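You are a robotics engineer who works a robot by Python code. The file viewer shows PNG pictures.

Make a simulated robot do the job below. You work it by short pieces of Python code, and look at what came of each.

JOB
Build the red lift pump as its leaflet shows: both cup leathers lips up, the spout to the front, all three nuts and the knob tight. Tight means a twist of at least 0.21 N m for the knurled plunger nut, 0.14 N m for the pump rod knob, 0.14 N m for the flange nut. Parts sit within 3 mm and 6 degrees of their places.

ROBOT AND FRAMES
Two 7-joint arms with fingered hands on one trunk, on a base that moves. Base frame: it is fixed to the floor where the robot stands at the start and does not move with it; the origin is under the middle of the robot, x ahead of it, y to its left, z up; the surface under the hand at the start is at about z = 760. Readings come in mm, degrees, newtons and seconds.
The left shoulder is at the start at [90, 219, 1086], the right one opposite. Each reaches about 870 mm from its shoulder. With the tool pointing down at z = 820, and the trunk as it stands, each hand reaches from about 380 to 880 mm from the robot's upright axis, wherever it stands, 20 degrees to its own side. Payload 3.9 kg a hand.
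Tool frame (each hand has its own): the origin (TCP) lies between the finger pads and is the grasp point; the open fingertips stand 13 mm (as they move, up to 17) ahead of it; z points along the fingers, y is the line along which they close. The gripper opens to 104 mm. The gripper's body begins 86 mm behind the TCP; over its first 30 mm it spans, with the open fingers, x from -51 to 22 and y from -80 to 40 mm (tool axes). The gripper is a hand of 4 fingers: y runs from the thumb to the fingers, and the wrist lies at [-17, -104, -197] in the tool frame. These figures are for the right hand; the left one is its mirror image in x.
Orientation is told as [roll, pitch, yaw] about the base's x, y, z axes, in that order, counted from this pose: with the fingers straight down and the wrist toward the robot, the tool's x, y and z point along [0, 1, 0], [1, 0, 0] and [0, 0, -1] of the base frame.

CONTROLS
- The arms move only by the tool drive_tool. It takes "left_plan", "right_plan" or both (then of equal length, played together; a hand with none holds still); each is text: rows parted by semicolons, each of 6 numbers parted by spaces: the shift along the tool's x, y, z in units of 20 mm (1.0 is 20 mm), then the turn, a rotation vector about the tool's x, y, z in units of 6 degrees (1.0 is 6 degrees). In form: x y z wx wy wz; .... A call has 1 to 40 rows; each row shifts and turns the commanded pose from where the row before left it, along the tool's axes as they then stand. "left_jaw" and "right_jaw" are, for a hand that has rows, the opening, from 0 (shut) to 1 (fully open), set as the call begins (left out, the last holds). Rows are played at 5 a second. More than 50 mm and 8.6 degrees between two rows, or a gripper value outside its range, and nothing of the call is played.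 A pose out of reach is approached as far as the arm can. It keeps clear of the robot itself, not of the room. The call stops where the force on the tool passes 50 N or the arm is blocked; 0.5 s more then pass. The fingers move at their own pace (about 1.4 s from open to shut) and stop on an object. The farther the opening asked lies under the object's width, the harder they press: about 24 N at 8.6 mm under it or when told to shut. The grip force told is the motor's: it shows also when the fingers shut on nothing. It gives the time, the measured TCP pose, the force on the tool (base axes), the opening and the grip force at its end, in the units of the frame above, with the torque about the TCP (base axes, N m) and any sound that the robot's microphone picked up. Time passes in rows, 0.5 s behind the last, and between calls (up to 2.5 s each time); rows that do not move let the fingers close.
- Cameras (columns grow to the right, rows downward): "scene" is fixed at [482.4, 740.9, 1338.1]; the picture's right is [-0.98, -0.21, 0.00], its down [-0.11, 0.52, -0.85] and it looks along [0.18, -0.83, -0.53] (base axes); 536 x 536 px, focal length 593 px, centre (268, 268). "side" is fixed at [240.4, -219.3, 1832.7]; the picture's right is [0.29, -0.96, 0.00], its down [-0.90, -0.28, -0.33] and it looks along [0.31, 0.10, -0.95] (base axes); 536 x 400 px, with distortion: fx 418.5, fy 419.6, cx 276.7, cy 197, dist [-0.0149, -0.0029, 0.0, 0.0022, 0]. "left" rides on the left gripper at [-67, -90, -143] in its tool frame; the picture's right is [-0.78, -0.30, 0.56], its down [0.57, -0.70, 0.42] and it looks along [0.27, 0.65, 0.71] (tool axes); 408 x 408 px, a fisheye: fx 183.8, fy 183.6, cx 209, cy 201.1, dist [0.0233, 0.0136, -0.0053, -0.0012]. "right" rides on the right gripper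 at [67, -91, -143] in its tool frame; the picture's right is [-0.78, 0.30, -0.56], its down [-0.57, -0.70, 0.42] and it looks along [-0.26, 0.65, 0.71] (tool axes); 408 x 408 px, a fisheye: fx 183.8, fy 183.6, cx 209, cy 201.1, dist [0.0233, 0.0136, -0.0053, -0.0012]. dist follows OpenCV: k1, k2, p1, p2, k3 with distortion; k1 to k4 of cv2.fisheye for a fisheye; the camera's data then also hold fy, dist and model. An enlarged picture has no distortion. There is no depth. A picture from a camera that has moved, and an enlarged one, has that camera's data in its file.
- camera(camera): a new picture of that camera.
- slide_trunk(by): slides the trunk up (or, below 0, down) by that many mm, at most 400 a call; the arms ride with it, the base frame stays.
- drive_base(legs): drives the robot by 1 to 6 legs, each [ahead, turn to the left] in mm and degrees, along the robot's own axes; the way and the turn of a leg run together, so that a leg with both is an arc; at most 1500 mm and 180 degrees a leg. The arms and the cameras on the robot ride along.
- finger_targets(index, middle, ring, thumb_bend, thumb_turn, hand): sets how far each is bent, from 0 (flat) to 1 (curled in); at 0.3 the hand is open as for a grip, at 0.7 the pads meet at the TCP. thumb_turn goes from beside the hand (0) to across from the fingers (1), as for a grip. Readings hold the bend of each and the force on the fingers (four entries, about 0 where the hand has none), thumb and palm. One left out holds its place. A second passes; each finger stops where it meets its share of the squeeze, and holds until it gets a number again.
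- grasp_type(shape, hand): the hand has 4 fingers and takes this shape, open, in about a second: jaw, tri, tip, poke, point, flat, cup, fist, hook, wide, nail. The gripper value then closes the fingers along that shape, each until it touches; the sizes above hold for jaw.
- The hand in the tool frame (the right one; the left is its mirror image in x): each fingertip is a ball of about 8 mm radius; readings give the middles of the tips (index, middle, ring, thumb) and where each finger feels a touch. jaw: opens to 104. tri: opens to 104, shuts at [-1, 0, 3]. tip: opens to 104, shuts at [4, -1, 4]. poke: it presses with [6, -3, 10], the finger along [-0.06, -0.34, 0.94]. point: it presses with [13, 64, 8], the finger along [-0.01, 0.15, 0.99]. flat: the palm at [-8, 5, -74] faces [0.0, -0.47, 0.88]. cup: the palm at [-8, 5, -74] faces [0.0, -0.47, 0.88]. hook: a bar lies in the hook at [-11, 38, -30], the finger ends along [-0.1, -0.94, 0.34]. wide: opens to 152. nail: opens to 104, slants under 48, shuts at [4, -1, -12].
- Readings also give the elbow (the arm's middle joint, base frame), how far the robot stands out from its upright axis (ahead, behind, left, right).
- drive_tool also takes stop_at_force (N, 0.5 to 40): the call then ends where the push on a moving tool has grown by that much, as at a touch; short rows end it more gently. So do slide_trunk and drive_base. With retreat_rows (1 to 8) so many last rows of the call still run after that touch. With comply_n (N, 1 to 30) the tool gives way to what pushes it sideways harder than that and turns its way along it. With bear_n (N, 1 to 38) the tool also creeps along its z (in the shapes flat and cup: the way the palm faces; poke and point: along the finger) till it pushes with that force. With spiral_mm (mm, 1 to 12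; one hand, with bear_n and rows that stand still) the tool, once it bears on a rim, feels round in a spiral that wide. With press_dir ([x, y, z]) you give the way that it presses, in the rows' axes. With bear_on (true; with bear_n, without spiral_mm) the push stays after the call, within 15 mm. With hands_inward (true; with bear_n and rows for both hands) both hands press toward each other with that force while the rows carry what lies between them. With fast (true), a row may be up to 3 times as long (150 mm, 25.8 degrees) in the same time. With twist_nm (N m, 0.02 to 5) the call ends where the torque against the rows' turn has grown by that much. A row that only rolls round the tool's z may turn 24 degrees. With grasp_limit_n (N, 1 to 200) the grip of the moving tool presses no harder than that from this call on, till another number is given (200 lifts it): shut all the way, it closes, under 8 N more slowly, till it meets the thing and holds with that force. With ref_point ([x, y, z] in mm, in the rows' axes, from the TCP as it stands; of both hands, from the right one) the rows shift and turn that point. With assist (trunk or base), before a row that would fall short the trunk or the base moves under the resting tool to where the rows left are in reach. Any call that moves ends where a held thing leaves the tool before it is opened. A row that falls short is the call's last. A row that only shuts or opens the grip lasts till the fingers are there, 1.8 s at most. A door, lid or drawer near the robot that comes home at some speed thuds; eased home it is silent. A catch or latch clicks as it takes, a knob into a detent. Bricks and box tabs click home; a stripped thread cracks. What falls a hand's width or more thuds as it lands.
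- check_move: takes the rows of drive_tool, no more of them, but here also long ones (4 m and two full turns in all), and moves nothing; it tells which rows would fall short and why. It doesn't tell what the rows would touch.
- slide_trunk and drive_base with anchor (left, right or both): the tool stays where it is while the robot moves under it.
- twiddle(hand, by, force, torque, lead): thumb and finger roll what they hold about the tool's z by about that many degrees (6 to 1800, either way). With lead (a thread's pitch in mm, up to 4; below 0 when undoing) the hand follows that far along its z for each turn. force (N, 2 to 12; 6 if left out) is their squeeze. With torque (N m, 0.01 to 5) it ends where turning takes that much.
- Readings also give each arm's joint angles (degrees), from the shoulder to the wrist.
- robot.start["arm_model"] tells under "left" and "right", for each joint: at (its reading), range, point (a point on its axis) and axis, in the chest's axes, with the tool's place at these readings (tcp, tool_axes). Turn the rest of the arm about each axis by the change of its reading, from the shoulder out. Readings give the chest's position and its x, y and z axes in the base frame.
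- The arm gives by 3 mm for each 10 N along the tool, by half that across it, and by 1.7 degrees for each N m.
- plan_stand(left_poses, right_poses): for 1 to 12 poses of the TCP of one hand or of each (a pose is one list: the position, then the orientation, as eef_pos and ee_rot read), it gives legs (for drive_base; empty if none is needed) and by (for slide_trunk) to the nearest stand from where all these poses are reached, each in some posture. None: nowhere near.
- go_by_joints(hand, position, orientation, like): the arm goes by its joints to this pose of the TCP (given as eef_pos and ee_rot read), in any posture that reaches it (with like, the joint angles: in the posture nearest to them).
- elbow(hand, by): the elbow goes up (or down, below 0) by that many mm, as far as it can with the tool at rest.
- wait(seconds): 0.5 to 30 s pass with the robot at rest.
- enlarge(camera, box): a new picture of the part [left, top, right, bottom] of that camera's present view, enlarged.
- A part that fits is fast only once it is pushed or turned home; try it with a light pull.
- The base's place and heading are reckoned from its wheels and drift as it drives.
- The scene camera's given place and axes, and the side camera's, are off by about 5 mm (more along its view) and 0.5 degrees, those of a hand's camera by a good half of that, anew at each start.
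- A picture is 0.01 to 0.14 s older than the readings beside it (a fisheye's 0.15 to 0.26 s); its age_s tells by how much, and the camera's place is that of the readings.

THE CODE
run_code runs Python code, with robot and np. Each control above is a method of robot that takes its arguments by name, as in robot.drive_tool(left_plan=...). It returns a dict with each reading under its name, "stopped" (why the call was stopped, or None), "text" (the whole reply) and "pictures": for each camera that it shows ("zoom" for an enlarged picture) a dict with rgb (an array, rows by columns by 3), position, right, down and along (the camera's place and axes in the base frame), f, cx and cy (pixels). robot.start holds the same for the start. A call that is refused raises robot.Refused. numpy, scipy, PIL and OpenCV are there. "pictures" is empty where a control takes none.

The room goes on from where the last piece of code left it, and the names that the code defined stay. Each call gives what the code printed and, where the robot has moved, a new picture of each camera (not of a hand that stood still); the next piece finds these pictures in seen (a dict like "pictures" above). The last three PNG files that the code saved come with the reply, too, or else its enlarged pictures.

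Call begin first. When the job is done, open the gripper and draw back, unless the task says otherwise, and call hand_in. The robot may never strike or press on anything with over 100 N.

Request:
begin()

```text
The code runs in /workdir/runs/start0.
clock: 0.0
left_eef_pos: [537.4, 126.1, 1113.8]
left_ee_rot: [0.0, 0.0, 0.0]
left_contact_force: [-0.4, -0.4, -0.8]
left_torque: [-0.01, -0.02, 0.01]
left_gripper_width: 103.7
left_finger_force: 0.0
left_shape: jaw
left_bend: [0.3, 0.3, 0.3, 0.3, 0.98]
left_finger forces: [0.0, 0.0, 0.0, 0.0, 0.0, 0.0]
left_fingertips: [[-11.9, 58.7, 2.8], [11.1, 59.7, 3.9], [34.6, 59.9, 0.8], [-0.1, -60.2, 0.8]]
left_joint angles: [73.4, 58.0, -31.8, 119.9, 69.4, -108.4, 64.6]
left_elbow: [317.6, 402.4, 1099.5]
right_eef_pos: [504.6, -219.0, 1100.4]
right_ee_rot: [-0.1, 0.0, 0.0]
right_contact_force: [-0.5, 0.1, 0.2]
right_torque: [0.01, -0.02, 0.0]
right_gripper_width: 103.6
right_finger_force: 0.0
right_shape: jaw
right_bend: [0.3, 0.3, 0.3, 0.3, 0.98]
right_finger forces: [0.0, 0.0, 0.0, 0.1, 0.0, 0.0]
right_fingertips: [[11.9, 58.7, 3.2], [-10.8, 59.6, 4.1], [-35.1, 59.1, -0.1], [0.1, -59.3, 0.2]]
right_joint angles: [62.4, 78.8, -18.9, 107.6, -100.4, 98.4, -141.7]
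right_elbow: [229.8, -470.9, 1113.1]
trunk travel left (down, up): [-525.0, 415.0]
robot x, y, heading: [-0.8, -0.2, -0.1]
stands out: [616.0, 235.0, 476.0, 547.0]
chest position: [0.7, -0.4, 1071.3]
chest axes: [[1.0, 0.0, -0.0002], [0.0, 1.0, 0.0], [0.0002, 0.0, 1.0]]
at 0 s; pictures: scene, right, left, side
```

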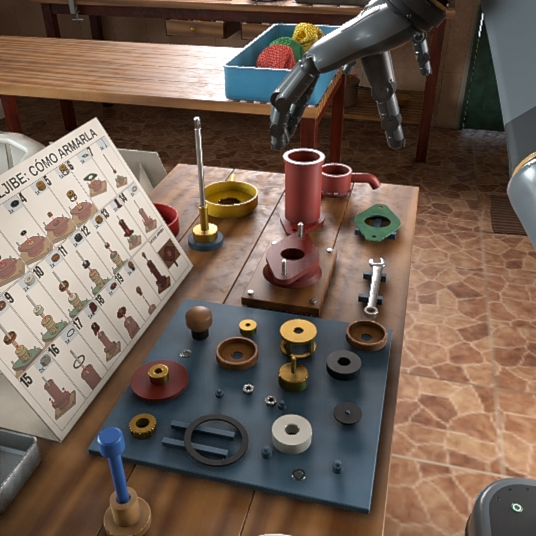

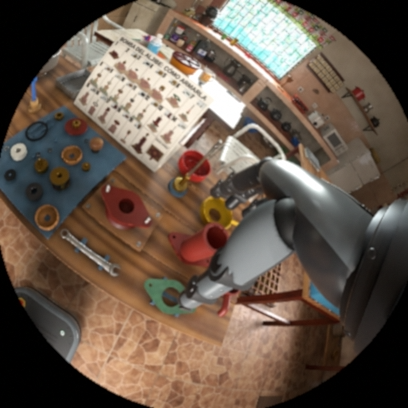

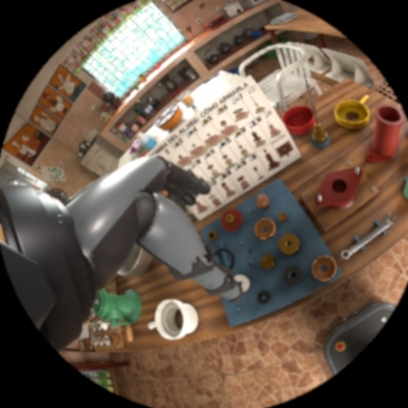

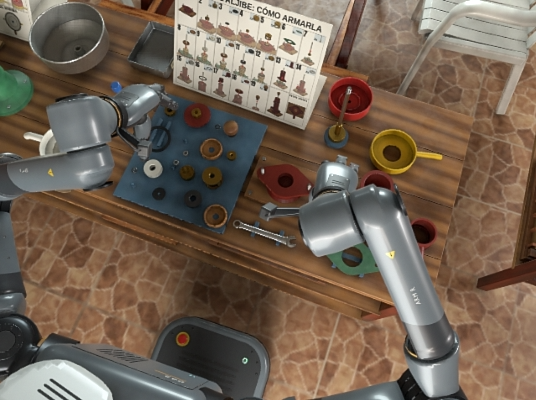

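```python
import os,json
from PIL import Image
print(os.getcwd(), os.listdir('.'))
print(robot.start.keys())
r=robot.enlarge(camera="side", box=[165,0,345,135])
print(r['text'])
print(r['pictures']['zoom']['rgb'].shape)
r=robot.enlarge(camera="scene", box=[0,110,200,310])
r=robot.enlarge(camera="scene", box=[0,250,200,450])
```

```text
/workdir/runs/start0 ['now.json', '.link', '.new', '.mark', '.shown', 'printed.txt', 'pics']
dict_keys(['stopped', 'text', 'clock', 'left_eef_pos', 'left_ee_rot', 'left_contact_force', 'left_torque', 'left_gripper_width', 'left_finger_force', 'left_shape', 'left_bend', 'left_finger forces', 'left_fingertips', 'left_joint angles', 'left_elbow', 'right_eef_pos', 'right_ee_rot', 'right_contact_force', 'right_torque', 'right_gripper_width', 'right_finger_force', 'right_shape', 'right_bend', 'right_finger forces', 'right_fingertips', 'right_joint angles', 'right_elbow', 'trunk travel left (down, up)', 'robot x, y, heading', 'stands out', 'chest position', 'chest axes', 'pictures', 'arm_model'])
2.91 times; it has an f, cx and cy of its own
(396, 536, 3)
at 0 s; pictures: 002_zoom.png, 003_zoom.png, 004_zoom.png
```

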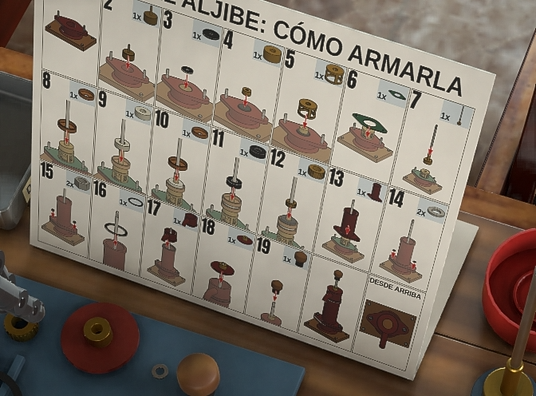

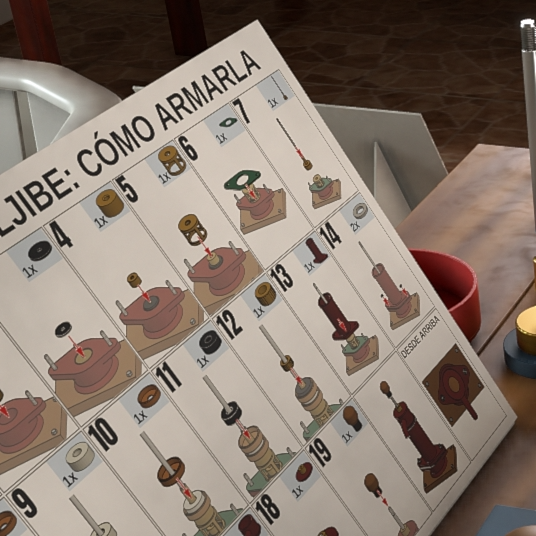

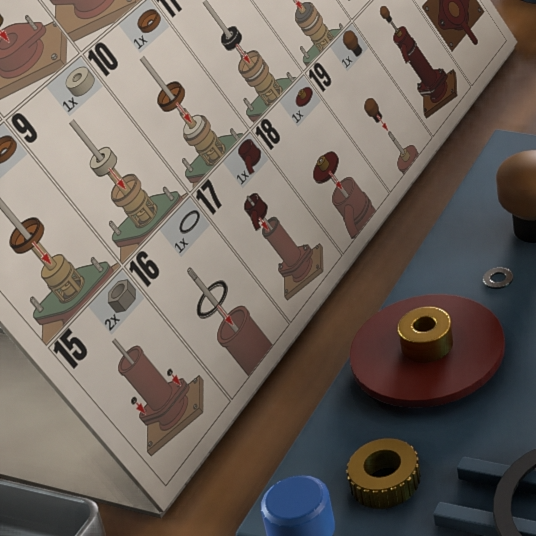

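```python
r=robot.enlarge(camera="side", box=[170,0,260,66])
r=robot.enlarge(camera="side", box=[245,10,335,76])
r=robot.enlarge(camera="side", box=[170,45,260,111])
```

```text
at 0 s; pictures: 005_zoom.png, 006_zoom.png, 007_zoom.png
```

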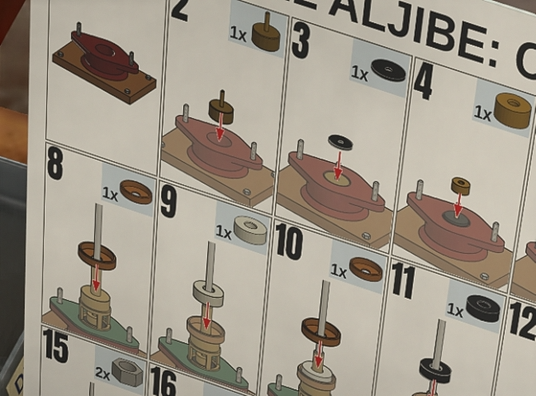

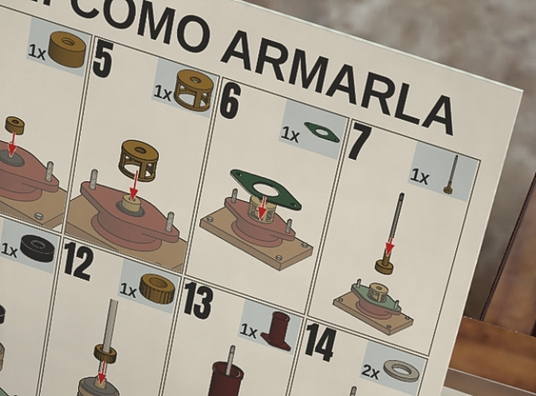

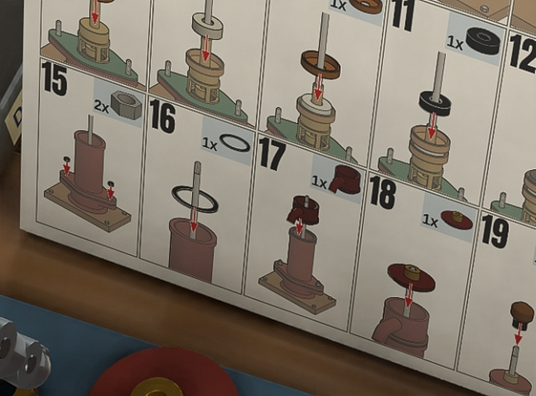

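```python
r=robot.enlarge(camera="side", box=[240,62,330,128])
r=robot.enlarge(camera="scene", box=[120,290,270,440])
r=robot.enlarge(camera="scene", box=[250,300,400,450])
```

```text
at 0 s; pictures: 008_zoom.png, 009_zoom.png, 010_zoom.png
```

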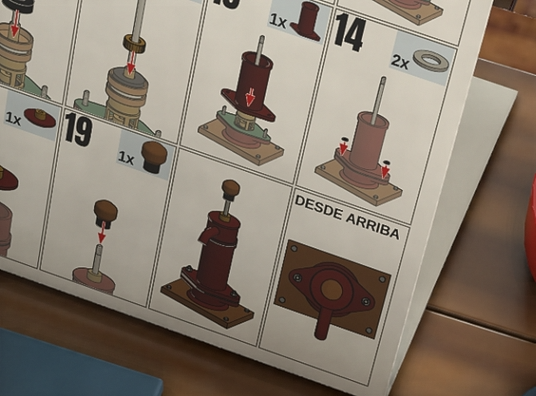

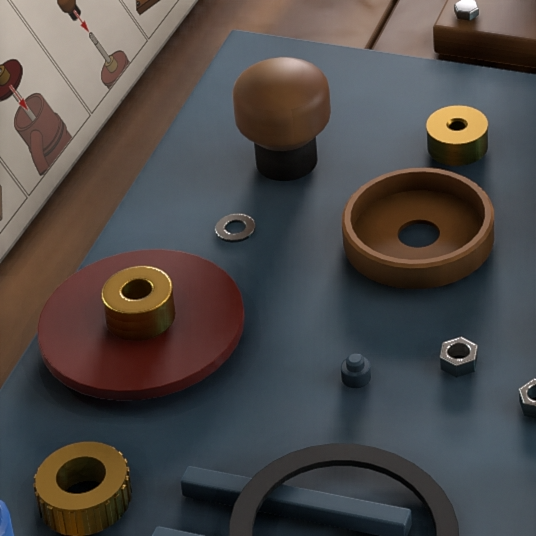

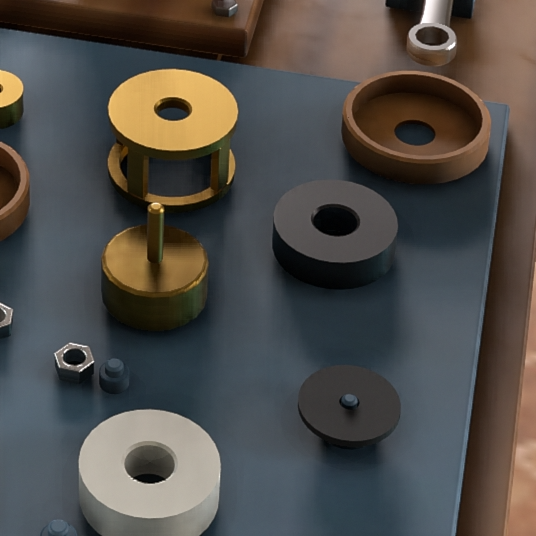

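```python
r=robot.enlarge(camera="scene", box=[170,385,370,525])
r=robot.enlarge(camera="scene", box=[230,190,410,330])
r=robot.enlarge(camera="scene", box=[170,100,400,270])
```

```text
at 0 s; pictures: 011_zoom.png, 012_zoom.png, 013_zoom.png
```

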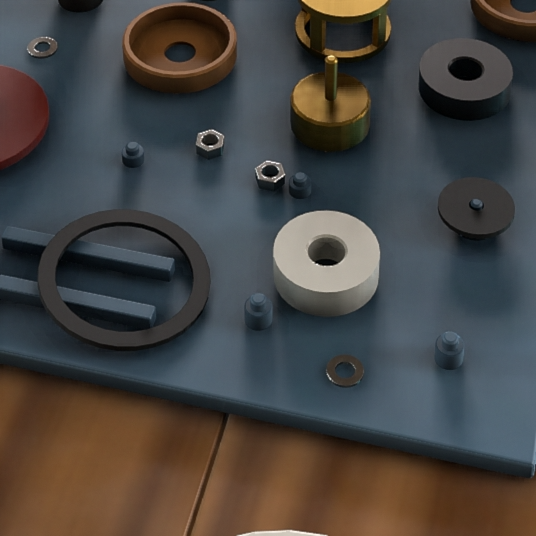

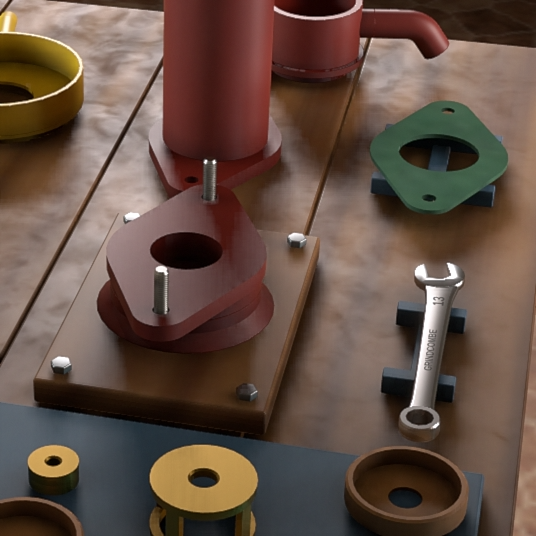

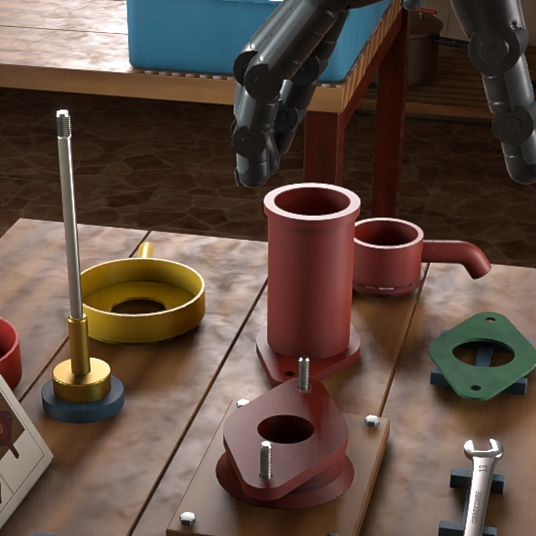

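```python
r=robot.enlarge(camera="side", box=[105,85,275,240])
r=robot.enlarge(camera="side", box=[225,140,345,260])
r=robot.enlarge(camera="side", box=[300,70,460,290])
print(json.dumps(robot.start['arm_model'],default=str))
for k,v in robot.start['pictures'].items():
    print(k,{a:b for a,b in v.items() if a!='rgb'})
```

```text
{"left": {"at": [73.36, 58.01, -31.77, 119.94, 69.38, -108.44, 64.58], "range": [[-66.0, 170.0], [-23.0, 147.0], [-147.0, 147.0], [2.0, 144.0], [-164.0, 164.0], [-115.0, 115.0], [-172.0, 172.0]], "point": [[69.8, 153.6, 0.1], [89.5, 218.8, 14.1], [152.4, 278.5, 12.9], [316.2, 400.2, 27.0], [358.2, 315.7, 89.3], [433.8, 143.6, 238.1], [466.9, 143.6, 194.2]], "axis": [[0.0001, -0.9554, -0.2955], [0.2863, -0.2831, 0.9154], [-0.7251, -0.6885, 0.0138], [0.3818, -0.4186, -0.824], [-0.1347, 0.8568, -0.4977], [-0.7213, -0.4291, -0.5436], [-0.6019, 0.0, 0.7986]], "slides": [false, false, false, false, false, false, false], "tcp": [538.2, 126.8, 41.6], "tool_axes": [[0.0, 1.0, 0.0], [1.0, 0.0, 0.0001], [0.0001, 0.0, -1.0]]}, "right": {"at": [62.35, 78.76, -18.9, 107.58, -100.39, 98.45, -141.72], "range": [[-66.0, 170.0], [-23.0, 147.0], [-147.0, 147.0], [2.0, 144.0], [-164.0, 164.0], [-115.0, 115.0], [-172.0, 172.0]], "point": [[69.8, -153.5, 0.1], [88.0, -219.8, 10.6], [124.6, -298.3, 14.9], [230.5, -471.0, 43.5], [306.7, -426.6, 114.3], [399.4, -236.3, 226.9], [432.5, -236.3, 183.0]], "axis": [[-0.0001, -0.9553, 0.2956], [-0.4638, -0.2618, -0.8463], [0.4217, -0.9054, 0.049], [-0.5869, -0.2314, 0.7759], [0.5316, 0.6127, 0.5848], [-0.4949, 0.785, -0.3727], [0.6018, 0.0003, -0.7986]], "slides": [false, false, false, false, false, false, false], "tcp": [503.9, -219.5, 30.4], "tool_axes": [[-0.0002, 1.0, 0.0002], [1.0, 0.0002, 0.0], [0.0, 0.0002, -1.0]]}}
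scene {'position': array([ 482.4,  740.9, 1338.1]), 'right': array([-0.9772, -0.2121,  0.    ]), 'down': array([-0.1133,  0.522 , -0.8454]), 'along': array([ 0.1793, -0.8261, -0.5342]), 'f': 593.3, 'cx': 268.0, 'cy': 268.0, 'age_s': 0.113}
right {'position': array([ 413.2, -153. , 1245.2]), 'right': array([ 0.2969, -0.7754,  0.5573]), 'down': array([-0.7014, -0.573 , -0.4237]), 'along': array([ 0.6479, -0.2651, -0.7141]), 'f': 183.8, 'cx': 209.0, 'cy': 201.1, 'fy': 183.6, 'dist': array([ 0.0233,  0.0136, -0.0053, -0.0012]), 'model': 'fisheye', 'age_s': 0.184}
left {'position': array([ 448.2,   60.3, 1256.7]), 'right': array([-0.2966, -0.7765, -0.556 ]), 'down': array([-0.7011,  0.5724, -0.4253]), 'along': array([ 0.6485,  0.2636, -0.7142]), 'f': 183.8, 'cx': 209.0, 'cy': 201.1, 'fy': 183.6, 'dist': array([ 0.0233,  0.0136, -0.0053, -0.0012]), 'model': 'fisheye', 'age_s': 0.233}
side {'position': array([ 240.4, -219.3, 1832.7]), 'right': array([ 0.2939, -0.9559,  0.    ]), 'down': array([-0.9038, -0.2778, -0.3256]), 'along': array([ 0.3113,  0.0957, -0.9455]), 'f': 418.5, 'cx': 276.7, 'cy': 197.0, 'fy': 419.6, 'dist': array([-0.0149, -0.0029,  0.    ,  0.0022,  0.    ]), 'model': 'radial', 'age_s': 0.116}
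at 0 s; pictures: 014_zoom.png, 015_zoom.png, 016_zoom.png
```

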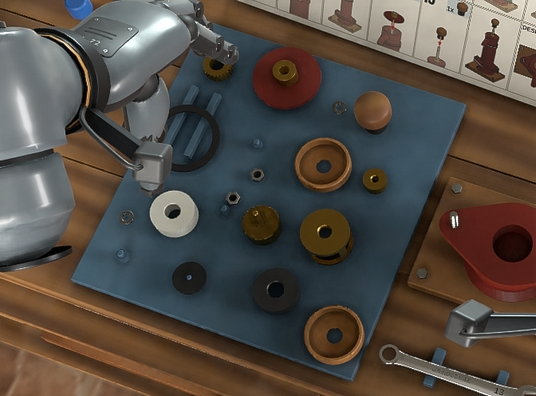

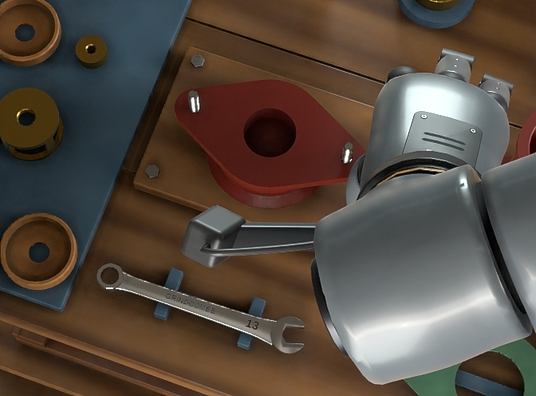

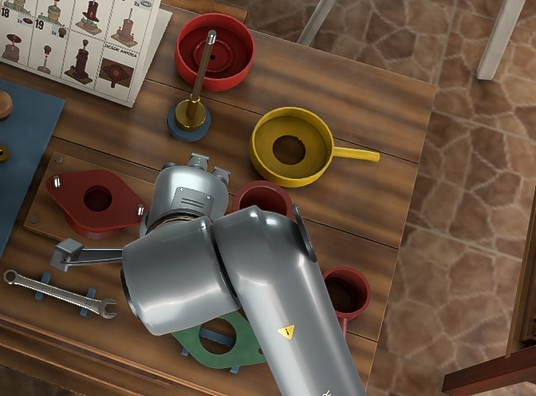

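```python
lib = r'''
import numpy as np, cv2, time, pickle, json
from PIL import Image, ImageDraw
from scipy.spatial.transform import Rotation as Rot
from scipy.optimize import least_squares
np.set_printoptions(precision=2, suppress=True, linewidth=160)
R0=np.array([[0,1,0],[1,0,0],[0,0,-1.]]).T
def Rrpy(rpy): return Rot.from_euler('xyz',rpy,degrees=True).as_matrix()@R0
def rpyR(R): return Rot.from_matrix(R@R0.T).as_euler('xyz',degrees=True)
def camR(c): return np.array([c['right'],c['down'],c['along']],float)
def proj(c,P):
    P=np.atleast_2d(np.array(P,float)); X=(P-c['position'])@camR(c).T
    fx=c['f']; fy=c.get('fy',fx); m=c.get('model')
    if m=='fisheye':
        r=np.hypot(X[:,0],X[:,1]); th=np.arctan2(r,X[:,2]); k=c['dist']
        td=th*(1+k[0]*th**2+k[1]*th**4+k[2]*th**6+k[3]*th**8)
        x=X[:,0]/np.maximum(r,1e-9)*td; y=X[:,1]/np.maximum(r,1e-9)*td
    else:
        x=X[:,0]/X[:,2]; y=X[:,1]/X[:,2]
        if m=='radial':
            k1,k2,p1,p2,k3=c['dist']; r2=x*x+y*y; g=1+k1*r2+k2*r2**2+k3*r2**3
            x,y=x*g+2*p1*x*y+p2*(r2+2*x*x), y*g+p1*(r2+2*y*y)+2*p2*x*y
    return np.stack([fx*x+c['cx'],fy*y+c['cy']],1)
def ray(c,uv):
    fx=c['f']; fy=c.get('fy',fx); m=c.get('model')
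    x=(uv[0]-c['cx'])/fx; y=(uv[1]-c['cy'])/fy
    if m=='fisheye':
        td=np.hypot(x,y); k=c['dist']; th=td
        for _ in range(20): th=td/(1+k[0]*th**2+k[1]*th**4+k[2]*th**6+k[3]*th**8)
        d=np.array([x/max(td,1e-9)*np.sin(th),y/max(td,1e-9)*np.sin(th),np.cos(th)])
    else:
        if m=='radial':
            k1,k2,p1,p2,k3=c['dist']; x0,y0=x,y
            for _ in range(20):
                r2=x*x+y*y; g=1+k1*r2+k2*r2**2+k3*r2**3
                x=(x0-2*p1*x*y-p2*(r2+2*x*x))/g; y=(y0-p1*(r2+2*y*y)-2*p2*x*y)/g
        d=np.array([x,y,1.])
    d=camR(c).T@d
    return d/np.linalg.norm(d)
def onz(c,uv,z):
    d=ray(c,uv); p=np.array(c['position'],float); return p+d*(z-p[2])/d[2]
def tri(obs):
    A=np.zeros((3,3)); b=np.zeros(3); L=[]
    for c,uv in obs:
        d=ray(c,uv); M=np.eye(3)-np.outer(d,d); A+=M; b+=M@c['position']; L.append((M,c['position']))
    P=np.linalg.solve(A,b)
    return P,[round(float(np.linalg.norm(M@(P-p))),2) for M,p in L]
'''
open('lib.py','w').write(lib); exec(lib)
S=robot.start['pictures']
sc=S['scene']; sd=S['side']
def zs(box,uv,W=536):
    s=(box[2]-box[0])/W
    return (box[0]+uv[0]*s, box[1]+uv[1]*s)
z1=robot.enlarge(camera="side", box=[105,85,275,240])['pictures']['zoom']
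z2=robot.enlarge(camera="scene", box=[120,290,270,440])['pictures']['zoom']
z3=robot.enlarge(camera="scene", box=[250,300,400,450])['pictures']['zoom']
z4=robot.enlarge(camera="scene", box=[170,385,370,525])['pictures']['zoom']
z5=robot.enlarge(camera="scene", box=[230,190,410,330])['pictures']['zoom']
z6=robot.enlarge(camera="side", box=[225,140,345,260])['pictures']['zoom']
z7=robot.enlarge(camera="side", box=[300,70,460,290])['pictures']['zoom']
z8=robot.enlarge(camera="scene", box=[170,100,400,270])['pictures']['zoom']
print({a:b for a,b in z1.items() if a!='rgb'})
T={'weight':[(z1,(374,179)),(z2,(457,124))],
'cup1':[(z1,(324,166)),(z2,(419,233))],
'cup2':[(z1,(335,336)),(z3,(414,132))],
'cage':[(z1,(326,231)),(z3,(173,109))],
'black':[(z1,(275,289)),(z3,(335,218))],
'disc':[(z1,(189,277)),(z3,(349,401))],
'white':[(z1,(173,211)),(z3,(150,461))],
'nut1':[(z1,(257,174)),(z2,(459,350))],
'nut2':[(z1,(233,198)),(z3,(74,356))],
'wash1':[(z1,(339,107)),(z2,(235,227))],
'wash2':[(z1,(127,217)),(z4,(345,371))],
'lid':[(z1,(285,70)),(z2,(137,288))],
'seat':[(z1,(255,212)),(z3,(156,207))],
'basehole':[(z6,(270,132)),(z5,(186,250))],
'studL':[(z6,(193,95)),(z5,(161,269))],
'studR':[(z6,(348,147)),(z5,(209,161))],
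'rodtop':[(z7,(212,33)),(z8,(63,112))],
'head':[(z7,(346,291)),(z8,(388,232))],
}
for k,v in T.items(): print(k,*tri(v))
```

```text
{'position': array([ 240.4, -219.3, 1832.7]), 'right': array([ 0.29, -0.96,  0.  ]), 'down': array([-0.9 , -0.28, -0.33]), 'along': array([ 0.31,  0.1 , -0.95]), 'f': 1065.2, 'cx': 490.0, 'cy': 285.8, 'age_s': 0.116}
weight [666.03  43.1  780.36] [0.75, 0.75]
cup1 [668.02 103.21 770.04] [1.53, 1.53]
cup2 [488.15  25.32 773.15] [1.38, 1.38]
cage [585.42  66.33 801.2 ] [2.0, 2.0]
black [514.67  99.6  784.39] [1.78, 1.78]
disc [500.58 191.66 780.75] [2.78, 2.78]
white [564.53 235.69 782.48] [2.79, 2.79]
nut1 [635.54 168.73 773.53] [2.06, 2.06]
nut2 [601.53 183.44 773.17] [1.94, 1.94]
wash1 [743.14 112.83 767.38] [1.02, 1.02]
wash2 [547.52 287.55 766.59] [3.59, 3.59]
lid [758.16 178.85 789.71] [1.29, 1.29]
seat [579.57 140.64 813.13] [2.16, 2.16]
basehole [ 627.41 -124.5   812.96] [0.27, 0.27]
studL [630.02 -60.58 838.01] [0.14, 0.14]
studR [ 624.59 -187.77  838.05] [0.61, 0.61]
rodtop [ 814.17 -216.52 1007.95] [2.0, 2.0]
head [ 594.24 -493.01  819.27] [0.49, 0.49]
at 0 s; pictures: 022_zoom.png, 023_zoom.png, 024_zoom.png
```

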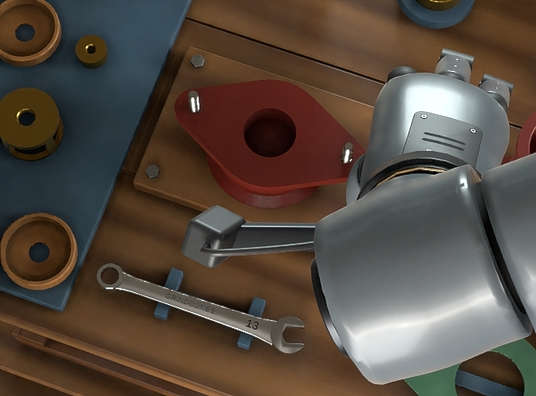

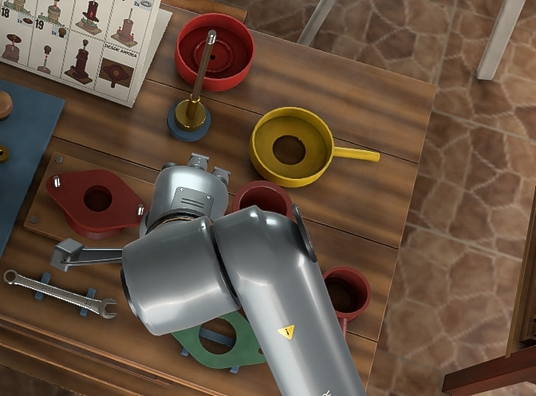

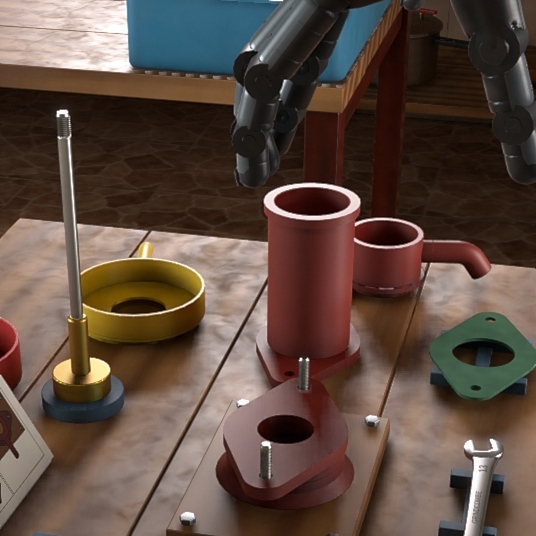

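```python
lib2 = r'''
ST={'last':None}
LOG=[]
def upd(r):
    if 'left_eef_pos' in r or 'right_eef_pos' in r:
        if ST['last'] is None: ST['last']={}
        ST['last'].update({k:v for k,v in r.items() if k not in('pictures',)})
    return r
def pose(h):
    r=ST['last']; return np.array(r[h+'_eef_pos'],float), Rrpy(r[h+'_ee_rot'])
def show(h,r=None,tips=False):
    r=r or ST['last']
    s=f"{h} t={r.get('clock')} p={r[h+'_eef_pos']} rpy={r[h+'_ee_rot']} F={r[h+'_contact_force']} T={r[h+'_torque']} w={r[h+'_gripper_width']} g={r[h+'_finger_force']} ff={r[h+'_finger forces']} stop={r.get('stopped')}"
    if tips: s+=f"\n   tips={r[h+'_fingertips']} bend={r[h+'_bend']}"
    print(s)
def mkrows(p,R,wps,step=25,ang=6,n=None):
    rows=[]
    for (p1,R1) in wps:
        p1=np.array(p1,float); R1=R if R1 is None else R1
        w=Rot.from_matrix(R.T@R1).as_rotvec()
        k=n or max(1,int(np.ceil(np.linalg.norm(p1-p)/step)),int(np.ceil(np.degrees(np.linalg.norm(w))/ang)))
        dp=(p1-p)/k; dR=Rot.from_rotvec(w/k).as_matrix()
        for i in range(k):
            rows.append(np.r_[R.T@dp/20,np.degrees(w/k)/6]); R=R@dR
        p=p1
    return rows
def txt(rows): return '; '.join(' '.join(f'{x:.4f}' for x in r) for r in rows)
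Z6=np.zeros(6)
def drive(h,rows,jaw=None,**kw):
    a={h+'_plan':txt(rows)}
    if jaw is not None: a[h+'_jaw']=float(jaw)
    a.update(kw)
    return upd(robot.drive_tool(**a))
def path(h,wps,step=25,ang=6,jaw=None,still=0,v=True,**kw):
    p,R=pose(h); rows=mkrows(p,R,wps,step,ang)+[Z6]*still
    while rows:
        r=drive(h,rows[:40],jaw,**kw); rows=rows[40:]
        if r['stopped']: break
    if v: show(h,r)
    return r
def go(h,p1,R1=None,**kw): return path(h,[(p1,R1)],**kw)
def rel(h,d,**kw):
    p,R=pose(h); return go(h,p+np.array(d,float),R,**kw)
def fine(h,p1,R1,tol=0.4,atol=0.3,it=3,v=True,**kw):
    for i in range(it):
        p,R=pose(h)
        if np.linalg.norm(p-p1)<tol and np.degrees(Rot.from_matrix(R.T@R1).magnitude())<atol: break
        r=go(h,p1,R1,v=False,still=1,**kw)
        if r['stopped']: break
    if v: show(h)
def chk(h,wps,step=400,ang=60):
    p,R=pose(h); rows=mkrows(p,R,wps,step,ang)
    return robot.check_move(**{h+'_plan':txt(rows)})['text']
def grip(h,mm,n=1,v=True,**kw):
    r=drive(h,[Z6]*n,jaw=min(1,max(0,mm/104)),**kw)
    if v: show(h,r,True)
    return r
def shape(h,s):
    return upd(robot.grasp_type(shape=s,hand=h))
def wait(t=0.5): return upd(robot.wait(seconds=t))
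'''
open('lib2.py','w').write(lib2); exec(lib2)
upd(robot.start)
for s in ['tip','nail','tri']:
    r=shape('right',s); print(s); show('right',r,True)
    for w in [60,40,20,8]:
        r=grip('right',w,v=False); print(w,r['right_gripper_width'],r['right_fingertips'],r['right_bend'])
print(r['text'])
r=shape('right','tip'); grip('right',40)
```

```text
tip
right t=0.9 p=[504.5, -219.0, 1100.4] rpy=[-0.1, 0.0, 0.0] F=[-0.3, -0.2, 0.0] T=[-0.02, -0.02, 0.03] w=98.3 g=0.0 ff=[0.1, 0.1, 0.0, 0.0, 0.1, 0.1] stop=None
   tips=[[12.3, 58.4, 3.5], [-11.3, -2.6, -40.8], [-29.5, -7.4, -51.2], [0.1, -59.3, 0.2]] bend=[0.32, 0.9, 0.93, 0.3, 0.98]
60 52.7 [[9.1, 29.2, 4.0], [-11.3, -5.2, -46.9], [-30.7, -6.9, -55.0], [-0.9, -34.8, 2.4]] [0.53, 0.94, 0.96, 0.46, 1.0]
40 37.7 [[8.6, 24.1, 4.2], [-11.1, -2.7, -46.4], [-30.2, -6.5, -54.1], [0.0, -27.8, 3.1]] [0.57, 0.93, 0.95, 0.55, 1.0]
20 15.9 [[7.1, 7.2, 1.3], [-10.6, -3.1, -49.4], [-29.4, -7.1, -56.8], [-0.1, -10.2, 0.8]] [0.71, 0.95, 0.97, 0.63, 1.0]
8 5.5 [[8.5, 10.9, 4.3], [-11.3, -3.7, -46.7], [-29.7, -6.1, -54.7], [-0.2, -12.6, 2.8]] [0.68, 0.93, 0.95, 0.68, 1.0]
nail
right t=7.3 p=[504.6, -219.0, 1100.4] rpy=[-0.1, 0.0, 0.0] F=[0.2, 0.5, 0.1] T=[-0.02, 0.02, -0.03] w=92.2 g=0.1 ff=[0.1, 0.0, 0.1, 0.1, 0.1, 0.0] stop=None
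   tips=[[11.9, 58.2, 3.0], [-11.3, -3.7, -46.7], [-29.7, -6.1, -54.7], [0.0, -59.1, 2.7]] bend=[0.32, 0.93, 0.95, 0.36, 0.97]
60 61.8 [[10.3, 34.1, -2.8], [-10.8, -4.3, -45.5], [-29.7, -6.1, -54.7], [0.3, -36.7, -2.7]] [0.53, 0.93, 0.95, 0.4, 1.0]
40 40.0 [[10.1, 25.4, -12.8], [-10.8, -4.3, -45.5], [-29.7, -6.1, -54.7], [0.2, -28.8, -13.0]] [0.67, 0.93, 0.95, 0.43, 1.0]
20 21.3 [[9.0, 17.0, -12.0], [-10.9, -2.8, -45.3], [-29.7, -6.1, -54.7], [0.0, -19.0, -12.9]] [0.72, 0.93, 0.95, 0.5, 1.0]
8 8.7 [[8.4, 10.6, -12.0], [-10.9, -3.8, -44.7], [-29.7, -6.1, -54.7], [0.6, -13.0, -13.3]] [0.74, 0.93, 0.95, 0.5, 1.0]
tri
right t=14.2 p=[504.6, -219.0, 1100.4] rpy=[-0.1, 0.0, 0.0] F=[1.0, 0.1, 0.5] T=[0.02, -0.03, 0.0] w=93.7 g=0.0 ff=[0.1, 0.0, 0.0, 0.0, 0.1, 0.1] stop=None
   tips=[[12.0, 56.1, 4.3], [-11.2, 55.7, 5.6], [-29.7, -6.1, -54.7], [-0.8, -57.7, 2.3]] bend=[0.32, 0.34, 0.95, 0.36, 0.98]
60 61.7 [[10.1, 37.6, 3.9], [-10.5, 37.3, 3.1], [-29.7, -6.1, -54.7], [0.3, -38.2, 3.4]] [0.47, 0.47, 0.95, 0.45, 1.0]
40 38.5 [[9.0, 26.3, 4.1], [-10.8, 26.1, 3.9], [-29.7, -6.1, -54.7], [0.2, -25.5, 1.9]] [0.56, 0.56, 0.95, 0.55, 1.0]
20 18.7 [[9.0, 16.3, 2.9], [-11.2, 15.2, 3.4], [-30.2, -6.7, -56.6], [0.8, -12.8, 2.0]] [0.65, 0.65, 0.96, 0.63, 1.0]
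8 7.5 [[7.8, 13.1, 4.6], [-11.1, 11.8, 3.4], [-29.7, -6.9, -54.7], [0.5, -11.6, 2.2]] [0.67, 0.67, 0.95, 0.67, 1.0]
clock: 19.3
left_eef_pos: [537.4, 126.1, 1113.8]
left_ee_rot: [0.0, 0.0, 0.0]
left_contact_force: [0.5, -1.2, 0.4]
left_mean force: [-0.1, 0.44, -0.24]
left_torque: [-0.02, 0.0, 0.0]
left_gripper_width: 103.7
left_finger_force: 0.1
left_shape: jaw
left_bend: [0.3, 0.3, 0.3, 0.3, 0.98]
left_finger forces: [0.0, 0.0, 0.0, 0.0, 0.1, 0.0]
left_fingertips: [[-11.9, 58.7, 2.8], [11.1, 59.7, 3.9], [34.6, 59.9, 0.8], [-0.1, -60.2, 0.8]]
left_joint angles: [73.4, 58.0, -31.8, 119.9, 69.4, -108.4, 64.6]
left_elbow: [317.6, 402.4, 1099.5]
right_eef_pos: [504.6, -219.0, 1100.4]
right_ee_rot: [-0.1, 0.0, 0.0]
right_contact_force: [0.7, -0.4, 0.2]
right_mean force: [-0.08, -0.12, 0.01]
right_torque: [0.01, 0.0, 0.02]
right_gripper_width: 7.5
right_finger_force: 0.0
right_shape: tri
right_bend: [0.67, 0.67, 0.95, 0.67, 1.0]
right_finger forces: [0.1, 0.1, 0.0, 0.0, 0.1, 0.0]
right_fingertips: [[7.8, 13.1, 4.6], [-11.1, 11.8, 3.4], [-29.7, -6.9, -54.7], [0.5, -11.6, 2.2]]
right_joint angles: [62.4, 78.8, -18.9, 107.6, -100.4, 98.4, -141.7]
right_elbow: [229.8, -470.9, 1113.1]
right joints allow a turn about the tool's z of: [130.0, -20.0]
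trunk travel left (down, up): [-525.0, 415.0]
robot x, y, heading: [-0.8, -0.2, -0.1]
stands out: [616.0, 235.0, 476.0, 547.0]
chest position: [0.7, -0.4, 1071.3]
chest axes: [[1.0, 0.0, -0.0002], [0.0, 1.0, 0.0], [0.0002, 0.0, 1.0]]
right t=22.2 p=[504.6, -219.0, 1100.4] rpy=[-0.1, 0.0, 0.0] F=[-0.1, -0.6, -0.1] T=[-0.02, 0.0, 0.01] w=40.1 g=0.0 ff=[0.1, 0.0, 0.1, 0.1, 0.0, 0.0] stop=None
   tips=[[8.6, 25.8, 3.9], [-11.2, -3.4, -45.6], [-29.7, -6.9, -54.7], [-0.1, -28.4, 3.2]] bend=[0.56, 0.93, 0.95, 0.54, 1.0]
at 22 s; pictures: scene, right, side
```

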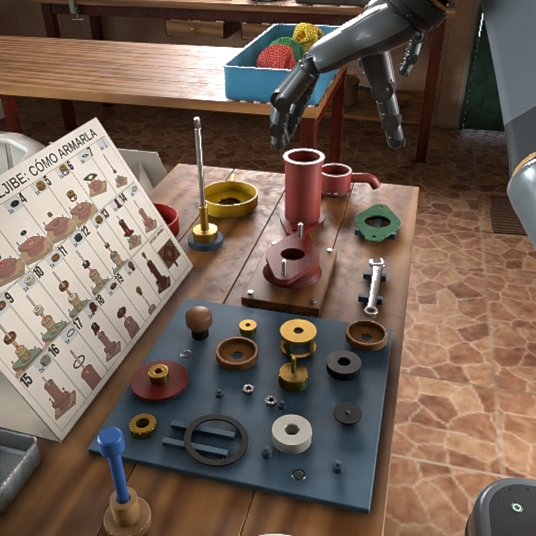

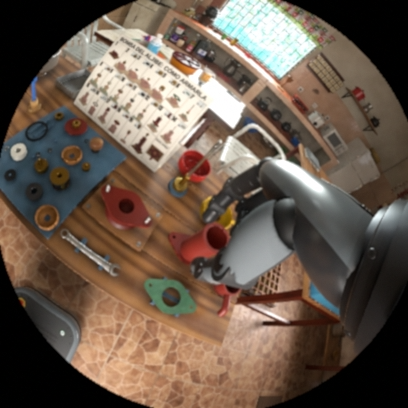

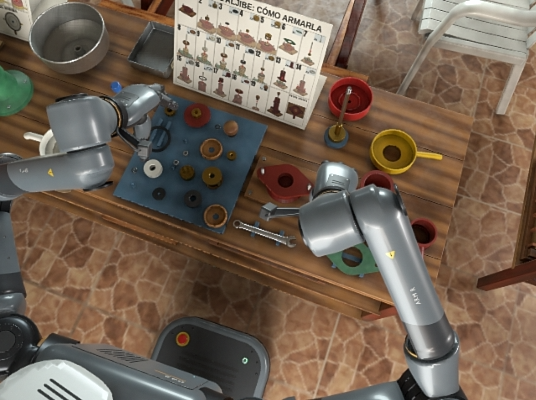

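```python
lib3 = r'''
def cam(name): 
    r=robot.camera(camera=name); return r['pictures'][name]
WH={'scene':(536,536),'side':(536,400),'left':(408,408),'right':(408,408)}
def look_raw(name,P,size,c=None):
    c=c or cam(name); P=np.array(P,float)
    uv=proj(c,P)[0]; d=np.linalg.norm(P-c['position']); s=max(size/d*c['f'],24)
    W,H=WH[name]; sx=s; sy=s*H/W
    if not(0<uv[0]<W and 0<uv[1]<H): return None
    l=min(max(uv[0]-sx/2,0),W-sx); t=min(max(uv[1]-sy/2,0),H-sy)
    z=robot.enlarge(camera=name,box=[int(round(l)),int(round(t)),int(round(l+sx)),int(round(t+sy))])['pictures']['zoom']
    z=dict(z); z['name']=name; z['parent']={k:v for k,v in c.items() if k!='rgb'}
    if name in('left','right'): z['tool']=pose(name)
    return z
def save(name,*ims,cols=None):
    ims=[np.asarray(i['rgb'] if isinstance(i,dict) else i) for i in ims if i is not None]
    h=max(i.shape[0] for i in ims); w=max(i.shape[1] for i in ims)
    cols=cols or len(ims); rows=(len(ims)+cols-1)//cols
    o=np.zeros((h*rows,w*cols,3),np.uint8)
    for k,i in enumerate(ims): o[k//cols*h:k//cols*h+i.shape[0],k%cols*w:k%cols*w+i.shape[1]]=i
    Image.fromarray(o).save(name+'.png')
'''
open('lib3.py','w').write(lib3); exec(lib3)
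VIEWS=[]
TG=[(627,-124,790),(600,80,770),(650,200,770),(720,-280,770),(560,-350,770),(800,80,850)]
def collect(h,tag):
    wait(0.5); c=cam(h)
    for i,t in enumerate(TG):
        z=look_raw(h,t,260,c)
        if z is not None:
            z['tag']=tag; z['tg']=i; VIEWS.append(z)
shape('right','fist')
collect('right','r0')
print({k:v for k,v in VIEWS[0].items() if k not in('rgb',)})
for i,(p,rpy) in enumerate([((600,-260,1010),(0,0,0)),((560,-330,1020),(0,15,0)),((560,-150,1030),(0,0,35)),((600,-200,1030),(15,0,15))]):
    print(chk('right',[(p,Rrpy(rpy))]))
    go('right',p,Rrpy(rpy),step=40,ang=8)
    collect('right',f'r{i+1}')
save('a',*[v for v in VIEWS if v['tag']=='r1'],cols=3)
```

```text
{'position': array([ 413.2, -153. , 1245.3]), 'right': array([ 0.3 , -0.78,  0.56]), 'down': array([-0.7 , -0.57, -0.42]), 'along': array([ 0.65, -0.27, -0.71]), 'f': 608.2, 'cx': 518.3, 'cy': 160.0, 'age_s': 0.199, 'name': 'right', 'parent': {'position': array([ 413.2, -153. , 1245.3]), 'right': array([ 0.3 , -0.78,  0.56]), 'down': array([-0.7 , -0.57, -0.42]), 'along': array([ 0.65, -0.27, -0.71]), 'f': 183.8, 'cx': 209.0, 'cy': 201.1, 'fy': 183.6, 'dist': array([ 0.02,  0.01, -0.01, -0.  ]), 'model': 'fisheye', 'age_s': 0.199}, 'tool': (array([ 504.5, -219. , 1100.5]), array([[ 0.,  1.,  0.],
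       [ 1.,  0., -0.],
       [-0.,  0., -1.]])), 'tag': 'r0', 'tg': 0}
every row is in reach
right fingertips at the last pose, as now bent (base frame): [[595.0, -252.0, 1065.0], [593.0, -271.0, 1067.0], [591.0, -290.0, 1073.0], [617.0, -238.0, 1031.0]]
right t=25.8 p=[598.4, -260.3, 1012.8] rpy=[-0.1, 0.1, 0.0] F=[0.4, -0.1, 0.6] T=[-0.01, 0.0, 0.0] w=0.1 g=0.0 ff=[0.0, 0.1, 0.0, 0.1, 0.0, 0.1] stop=None
every row is in reach
right fingertips at the last pose, as now bent (base frame): [[570.0, -322.0, 1074.0], [569.0, -341.0, 1075.0], [568.0, -360.0, 1080.0], [581.0, -309.0, 1034.0]]
right t=27.1 p=[561.0, -327.3, 1018.7] rpy=[0.4, 14.7, 0.0] F=[1.1, 0.3, -0.2] T=[0.04, -0.02, -0.01] w=0.1 g=0.1 ff=[0.0, 0.0, 0.1, 0.0, 0.1, 0.0] stop=None
right hand would fall short: row 1 (row 1: joint 7 at its end (1 is at the shoulder); short by 29.0 mm and 6.0 degrees; another posture of the arm reaches the last pose; with assist the robot looks for a place from which the rows are in reach)
right fingertips at the last pose, as now bent (base frame): [[552.0, -149.0, 1085.0], [561.0, -166.0, 1086.0], [570.0, -182.0, 1091.0], [561.0, -126.0, 1049.0]]
right t=29.0 p=[559.7, -184.3, 1027.3] rpy=[0.8, 2.8, 28.7] F=[0.5, -1.1, 0.2] T=[0.02, 0.02, -0.03] w=0.1 g=0.0 ff=[0.0, 0.0, 0.0, 0.0, 0.0, 0.0] stop=None
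every row is in reach
right fingertips at the last pose, as now bent (base frame): [[597.0, -207.0, 1086.0], [600.0, -226.0, 1082.0], [603.0, -245.0, 1082.0], [611.0, -181.0, 1054.0]]
right t=30.7 p=[598.8, -200.7, 1030.7] rpy=[14.9, 0.1, 15.3] F=[-0.1, -0.8, 0.5] T=[0.01, 0.02, -0.02] w=0.1 g=0.1 ff=[0.0, 0.1, 0.0, 0.0, 0.1, 0.1] stop=None
at 31 s; pictures: scene, right, side, a.png
```

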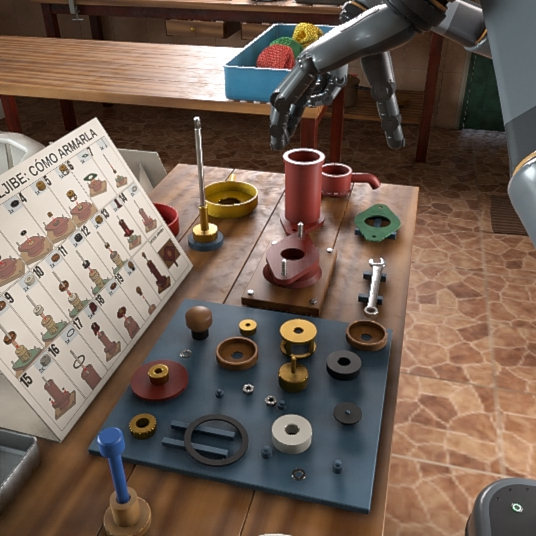

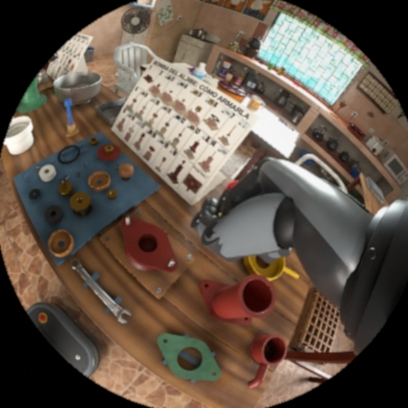

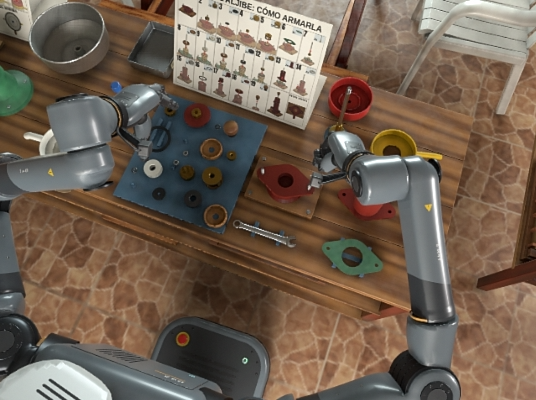

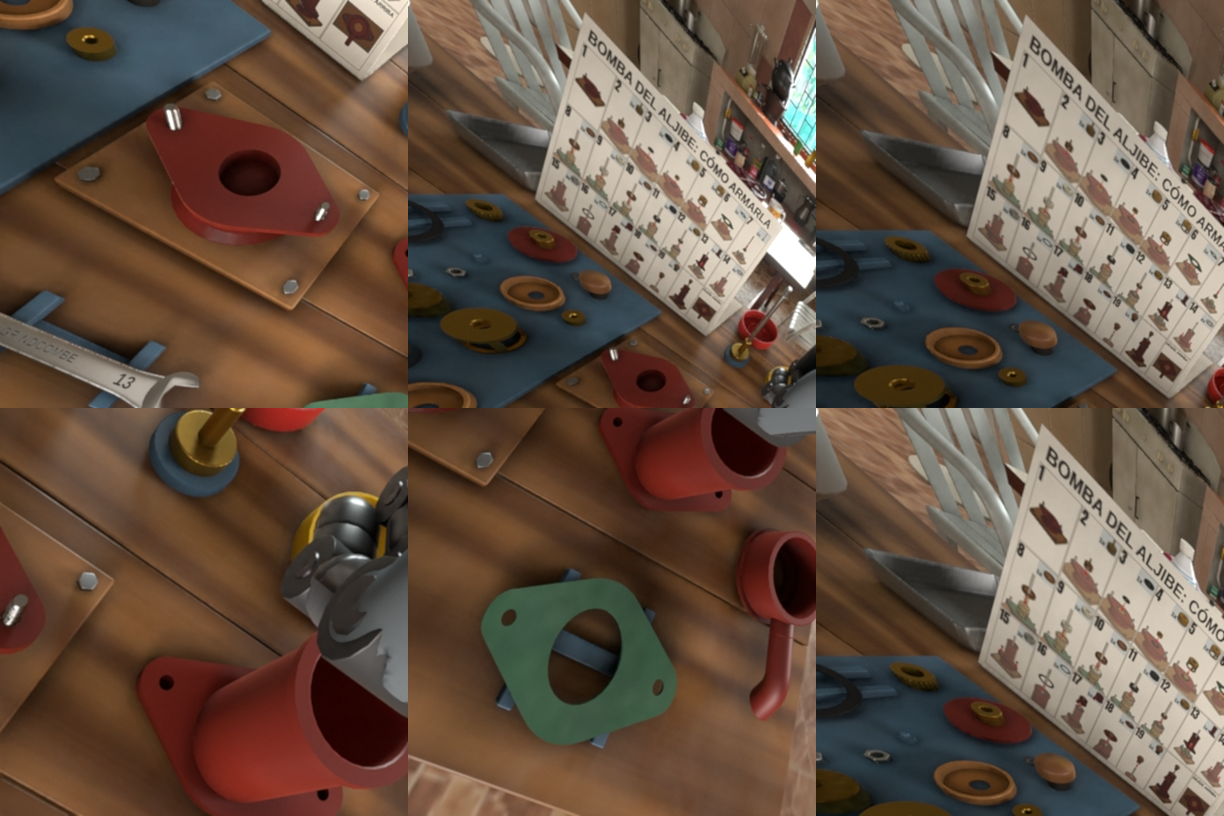

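```python
go('right',(600,-300,1080),Rrpy((0,0,-30)),step=40,ang=8); collect('right','r5')
go('right',(480,-400,1100),Rrpy((0,0,0)),step=40,ang=8); collect('right','r6')
shape('left','fist')
collect('left','l0')
for i,(p,rpy) in enumerate([((600,200,980),(0,0,0)),((600,60,1000),(0,0,-20)),((600,0,1000),(-15,0,-45)),((580,100,1000),(0,-20,20)),((560,280,1000),(0,0,-20))]):
    t=chk('left',[(p,Rrpy(rpy))]); print(t.split('\n')[0])
    go('left',p,Rrpy(rpy),step=40,ang=8)
    collect('left',f'l{i+1}')
go('left',(480,400,1100),Rrpy((0,0,0)),step=40,ang=8); collect('left','l6')
for n in ['scene','side']:
    c=cam(n)
    for i,t in enumerate(TG):
        z=look_raw(n,t,300,c); z['tag']=n; z['tg']=i; VIEWS.append(z)
save('a',*[v for v in VIEWS if v['tag']=='l2'],cols=3)
pickle.dump(VIEWS,open('views.pk','wb'))
```

```text
right t=32.8 p=[600.6, -300.0, 1078.7] rpy=[0.3, -0.1, -30.2] F=[0.0, -0.3, 0.0] T=[-0.02, -0.03, -0.01] w=0.1 g=0.1 ff=[0.0, 0.0, 0.0, 0.1, 0.0, 0.0] stop=None
right t=35.4 p=[480.4, -398.9, 1099.1] rpy=[0.3, 0.2, 0.2] F=[-0.8, -0.4, -0.3] T=[0.06, -0.03, 0.01] w=0.1 g=0.1 ff=[0.0, 0.0, 0.1, 0.1, 0.0, 0.0] stop=None
every row is in reach
left t=39.5 p=[598.0, 199.4, 978.8] rpy=[0.0, 0.1, 0.0] F=[0.1, 0.4, 0.5] T=[-0.02, 0.0, 0.0] w=0.0 g=0.0 ff=[0.0, 0.1, 0.0, 0.1, 0.0, 0.0] stop=None
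every row is in reach
left t=41.4 p=[601.2, 60.1, 998.4] rpy=[0.0, 0.3, -19.9] F=[0.2, 0.3, 0.7] T=[-0.03, 0.0, 0.01] w=0.0 g=0.0 ff=[0.0, 0.0, 0.0, 0.0, 0.0, 0.0] stop=None
every row is in reach
left t=43.2 p=[600.0, -3.3, 1000.2] rpy=[-14.7, -0.5, -45.3] F=[0.2, 0.3, -0.1] T=[0.0, 0.01, 0.02] w=0.0 g=0.0 ff=[0.0, 0.1, 0.0, 0.0, 0.1, 0.1] stop=None
every row is in reach
left t=45.8 p=[579.3, 101.3, 1001.9] rpy=[-0.2, -20.1, 20.0] F=[0.0, 0.1, 0.8] T=[-0.02, -0.02, 0.02] w=0.0 g=0.0 ff=[0.0, 0.0, 0.0, 0.1, 0.0, 0.1] stop=None
every row is in reach
left t=48.0 p=[561.4, 280.1, 1001.4] rpy=[0.1, 0.2, -19.9] F=[0.0, -0.6, -0.3] T=[0.01, -0.02, -0.02] w=0.0 g=0.0 ff=[0.0, 0.0, 0.0, 0.0, 0.1, 0.0] stop=None
left t=50.0 p=[478.3, 401.1, 1098.5] rpy=[-0.4, -0.2, -0.1] F=[0.3, 0.4, 0.5] T=[0.02, -0.03, -0.01] w=0.0 g=0.1 ff=[0.0, 0.0, 0.1, 0.1, 0.1, 0.0] stop=None
at 51 s; pictures: scene, right, left, side, a.png
```

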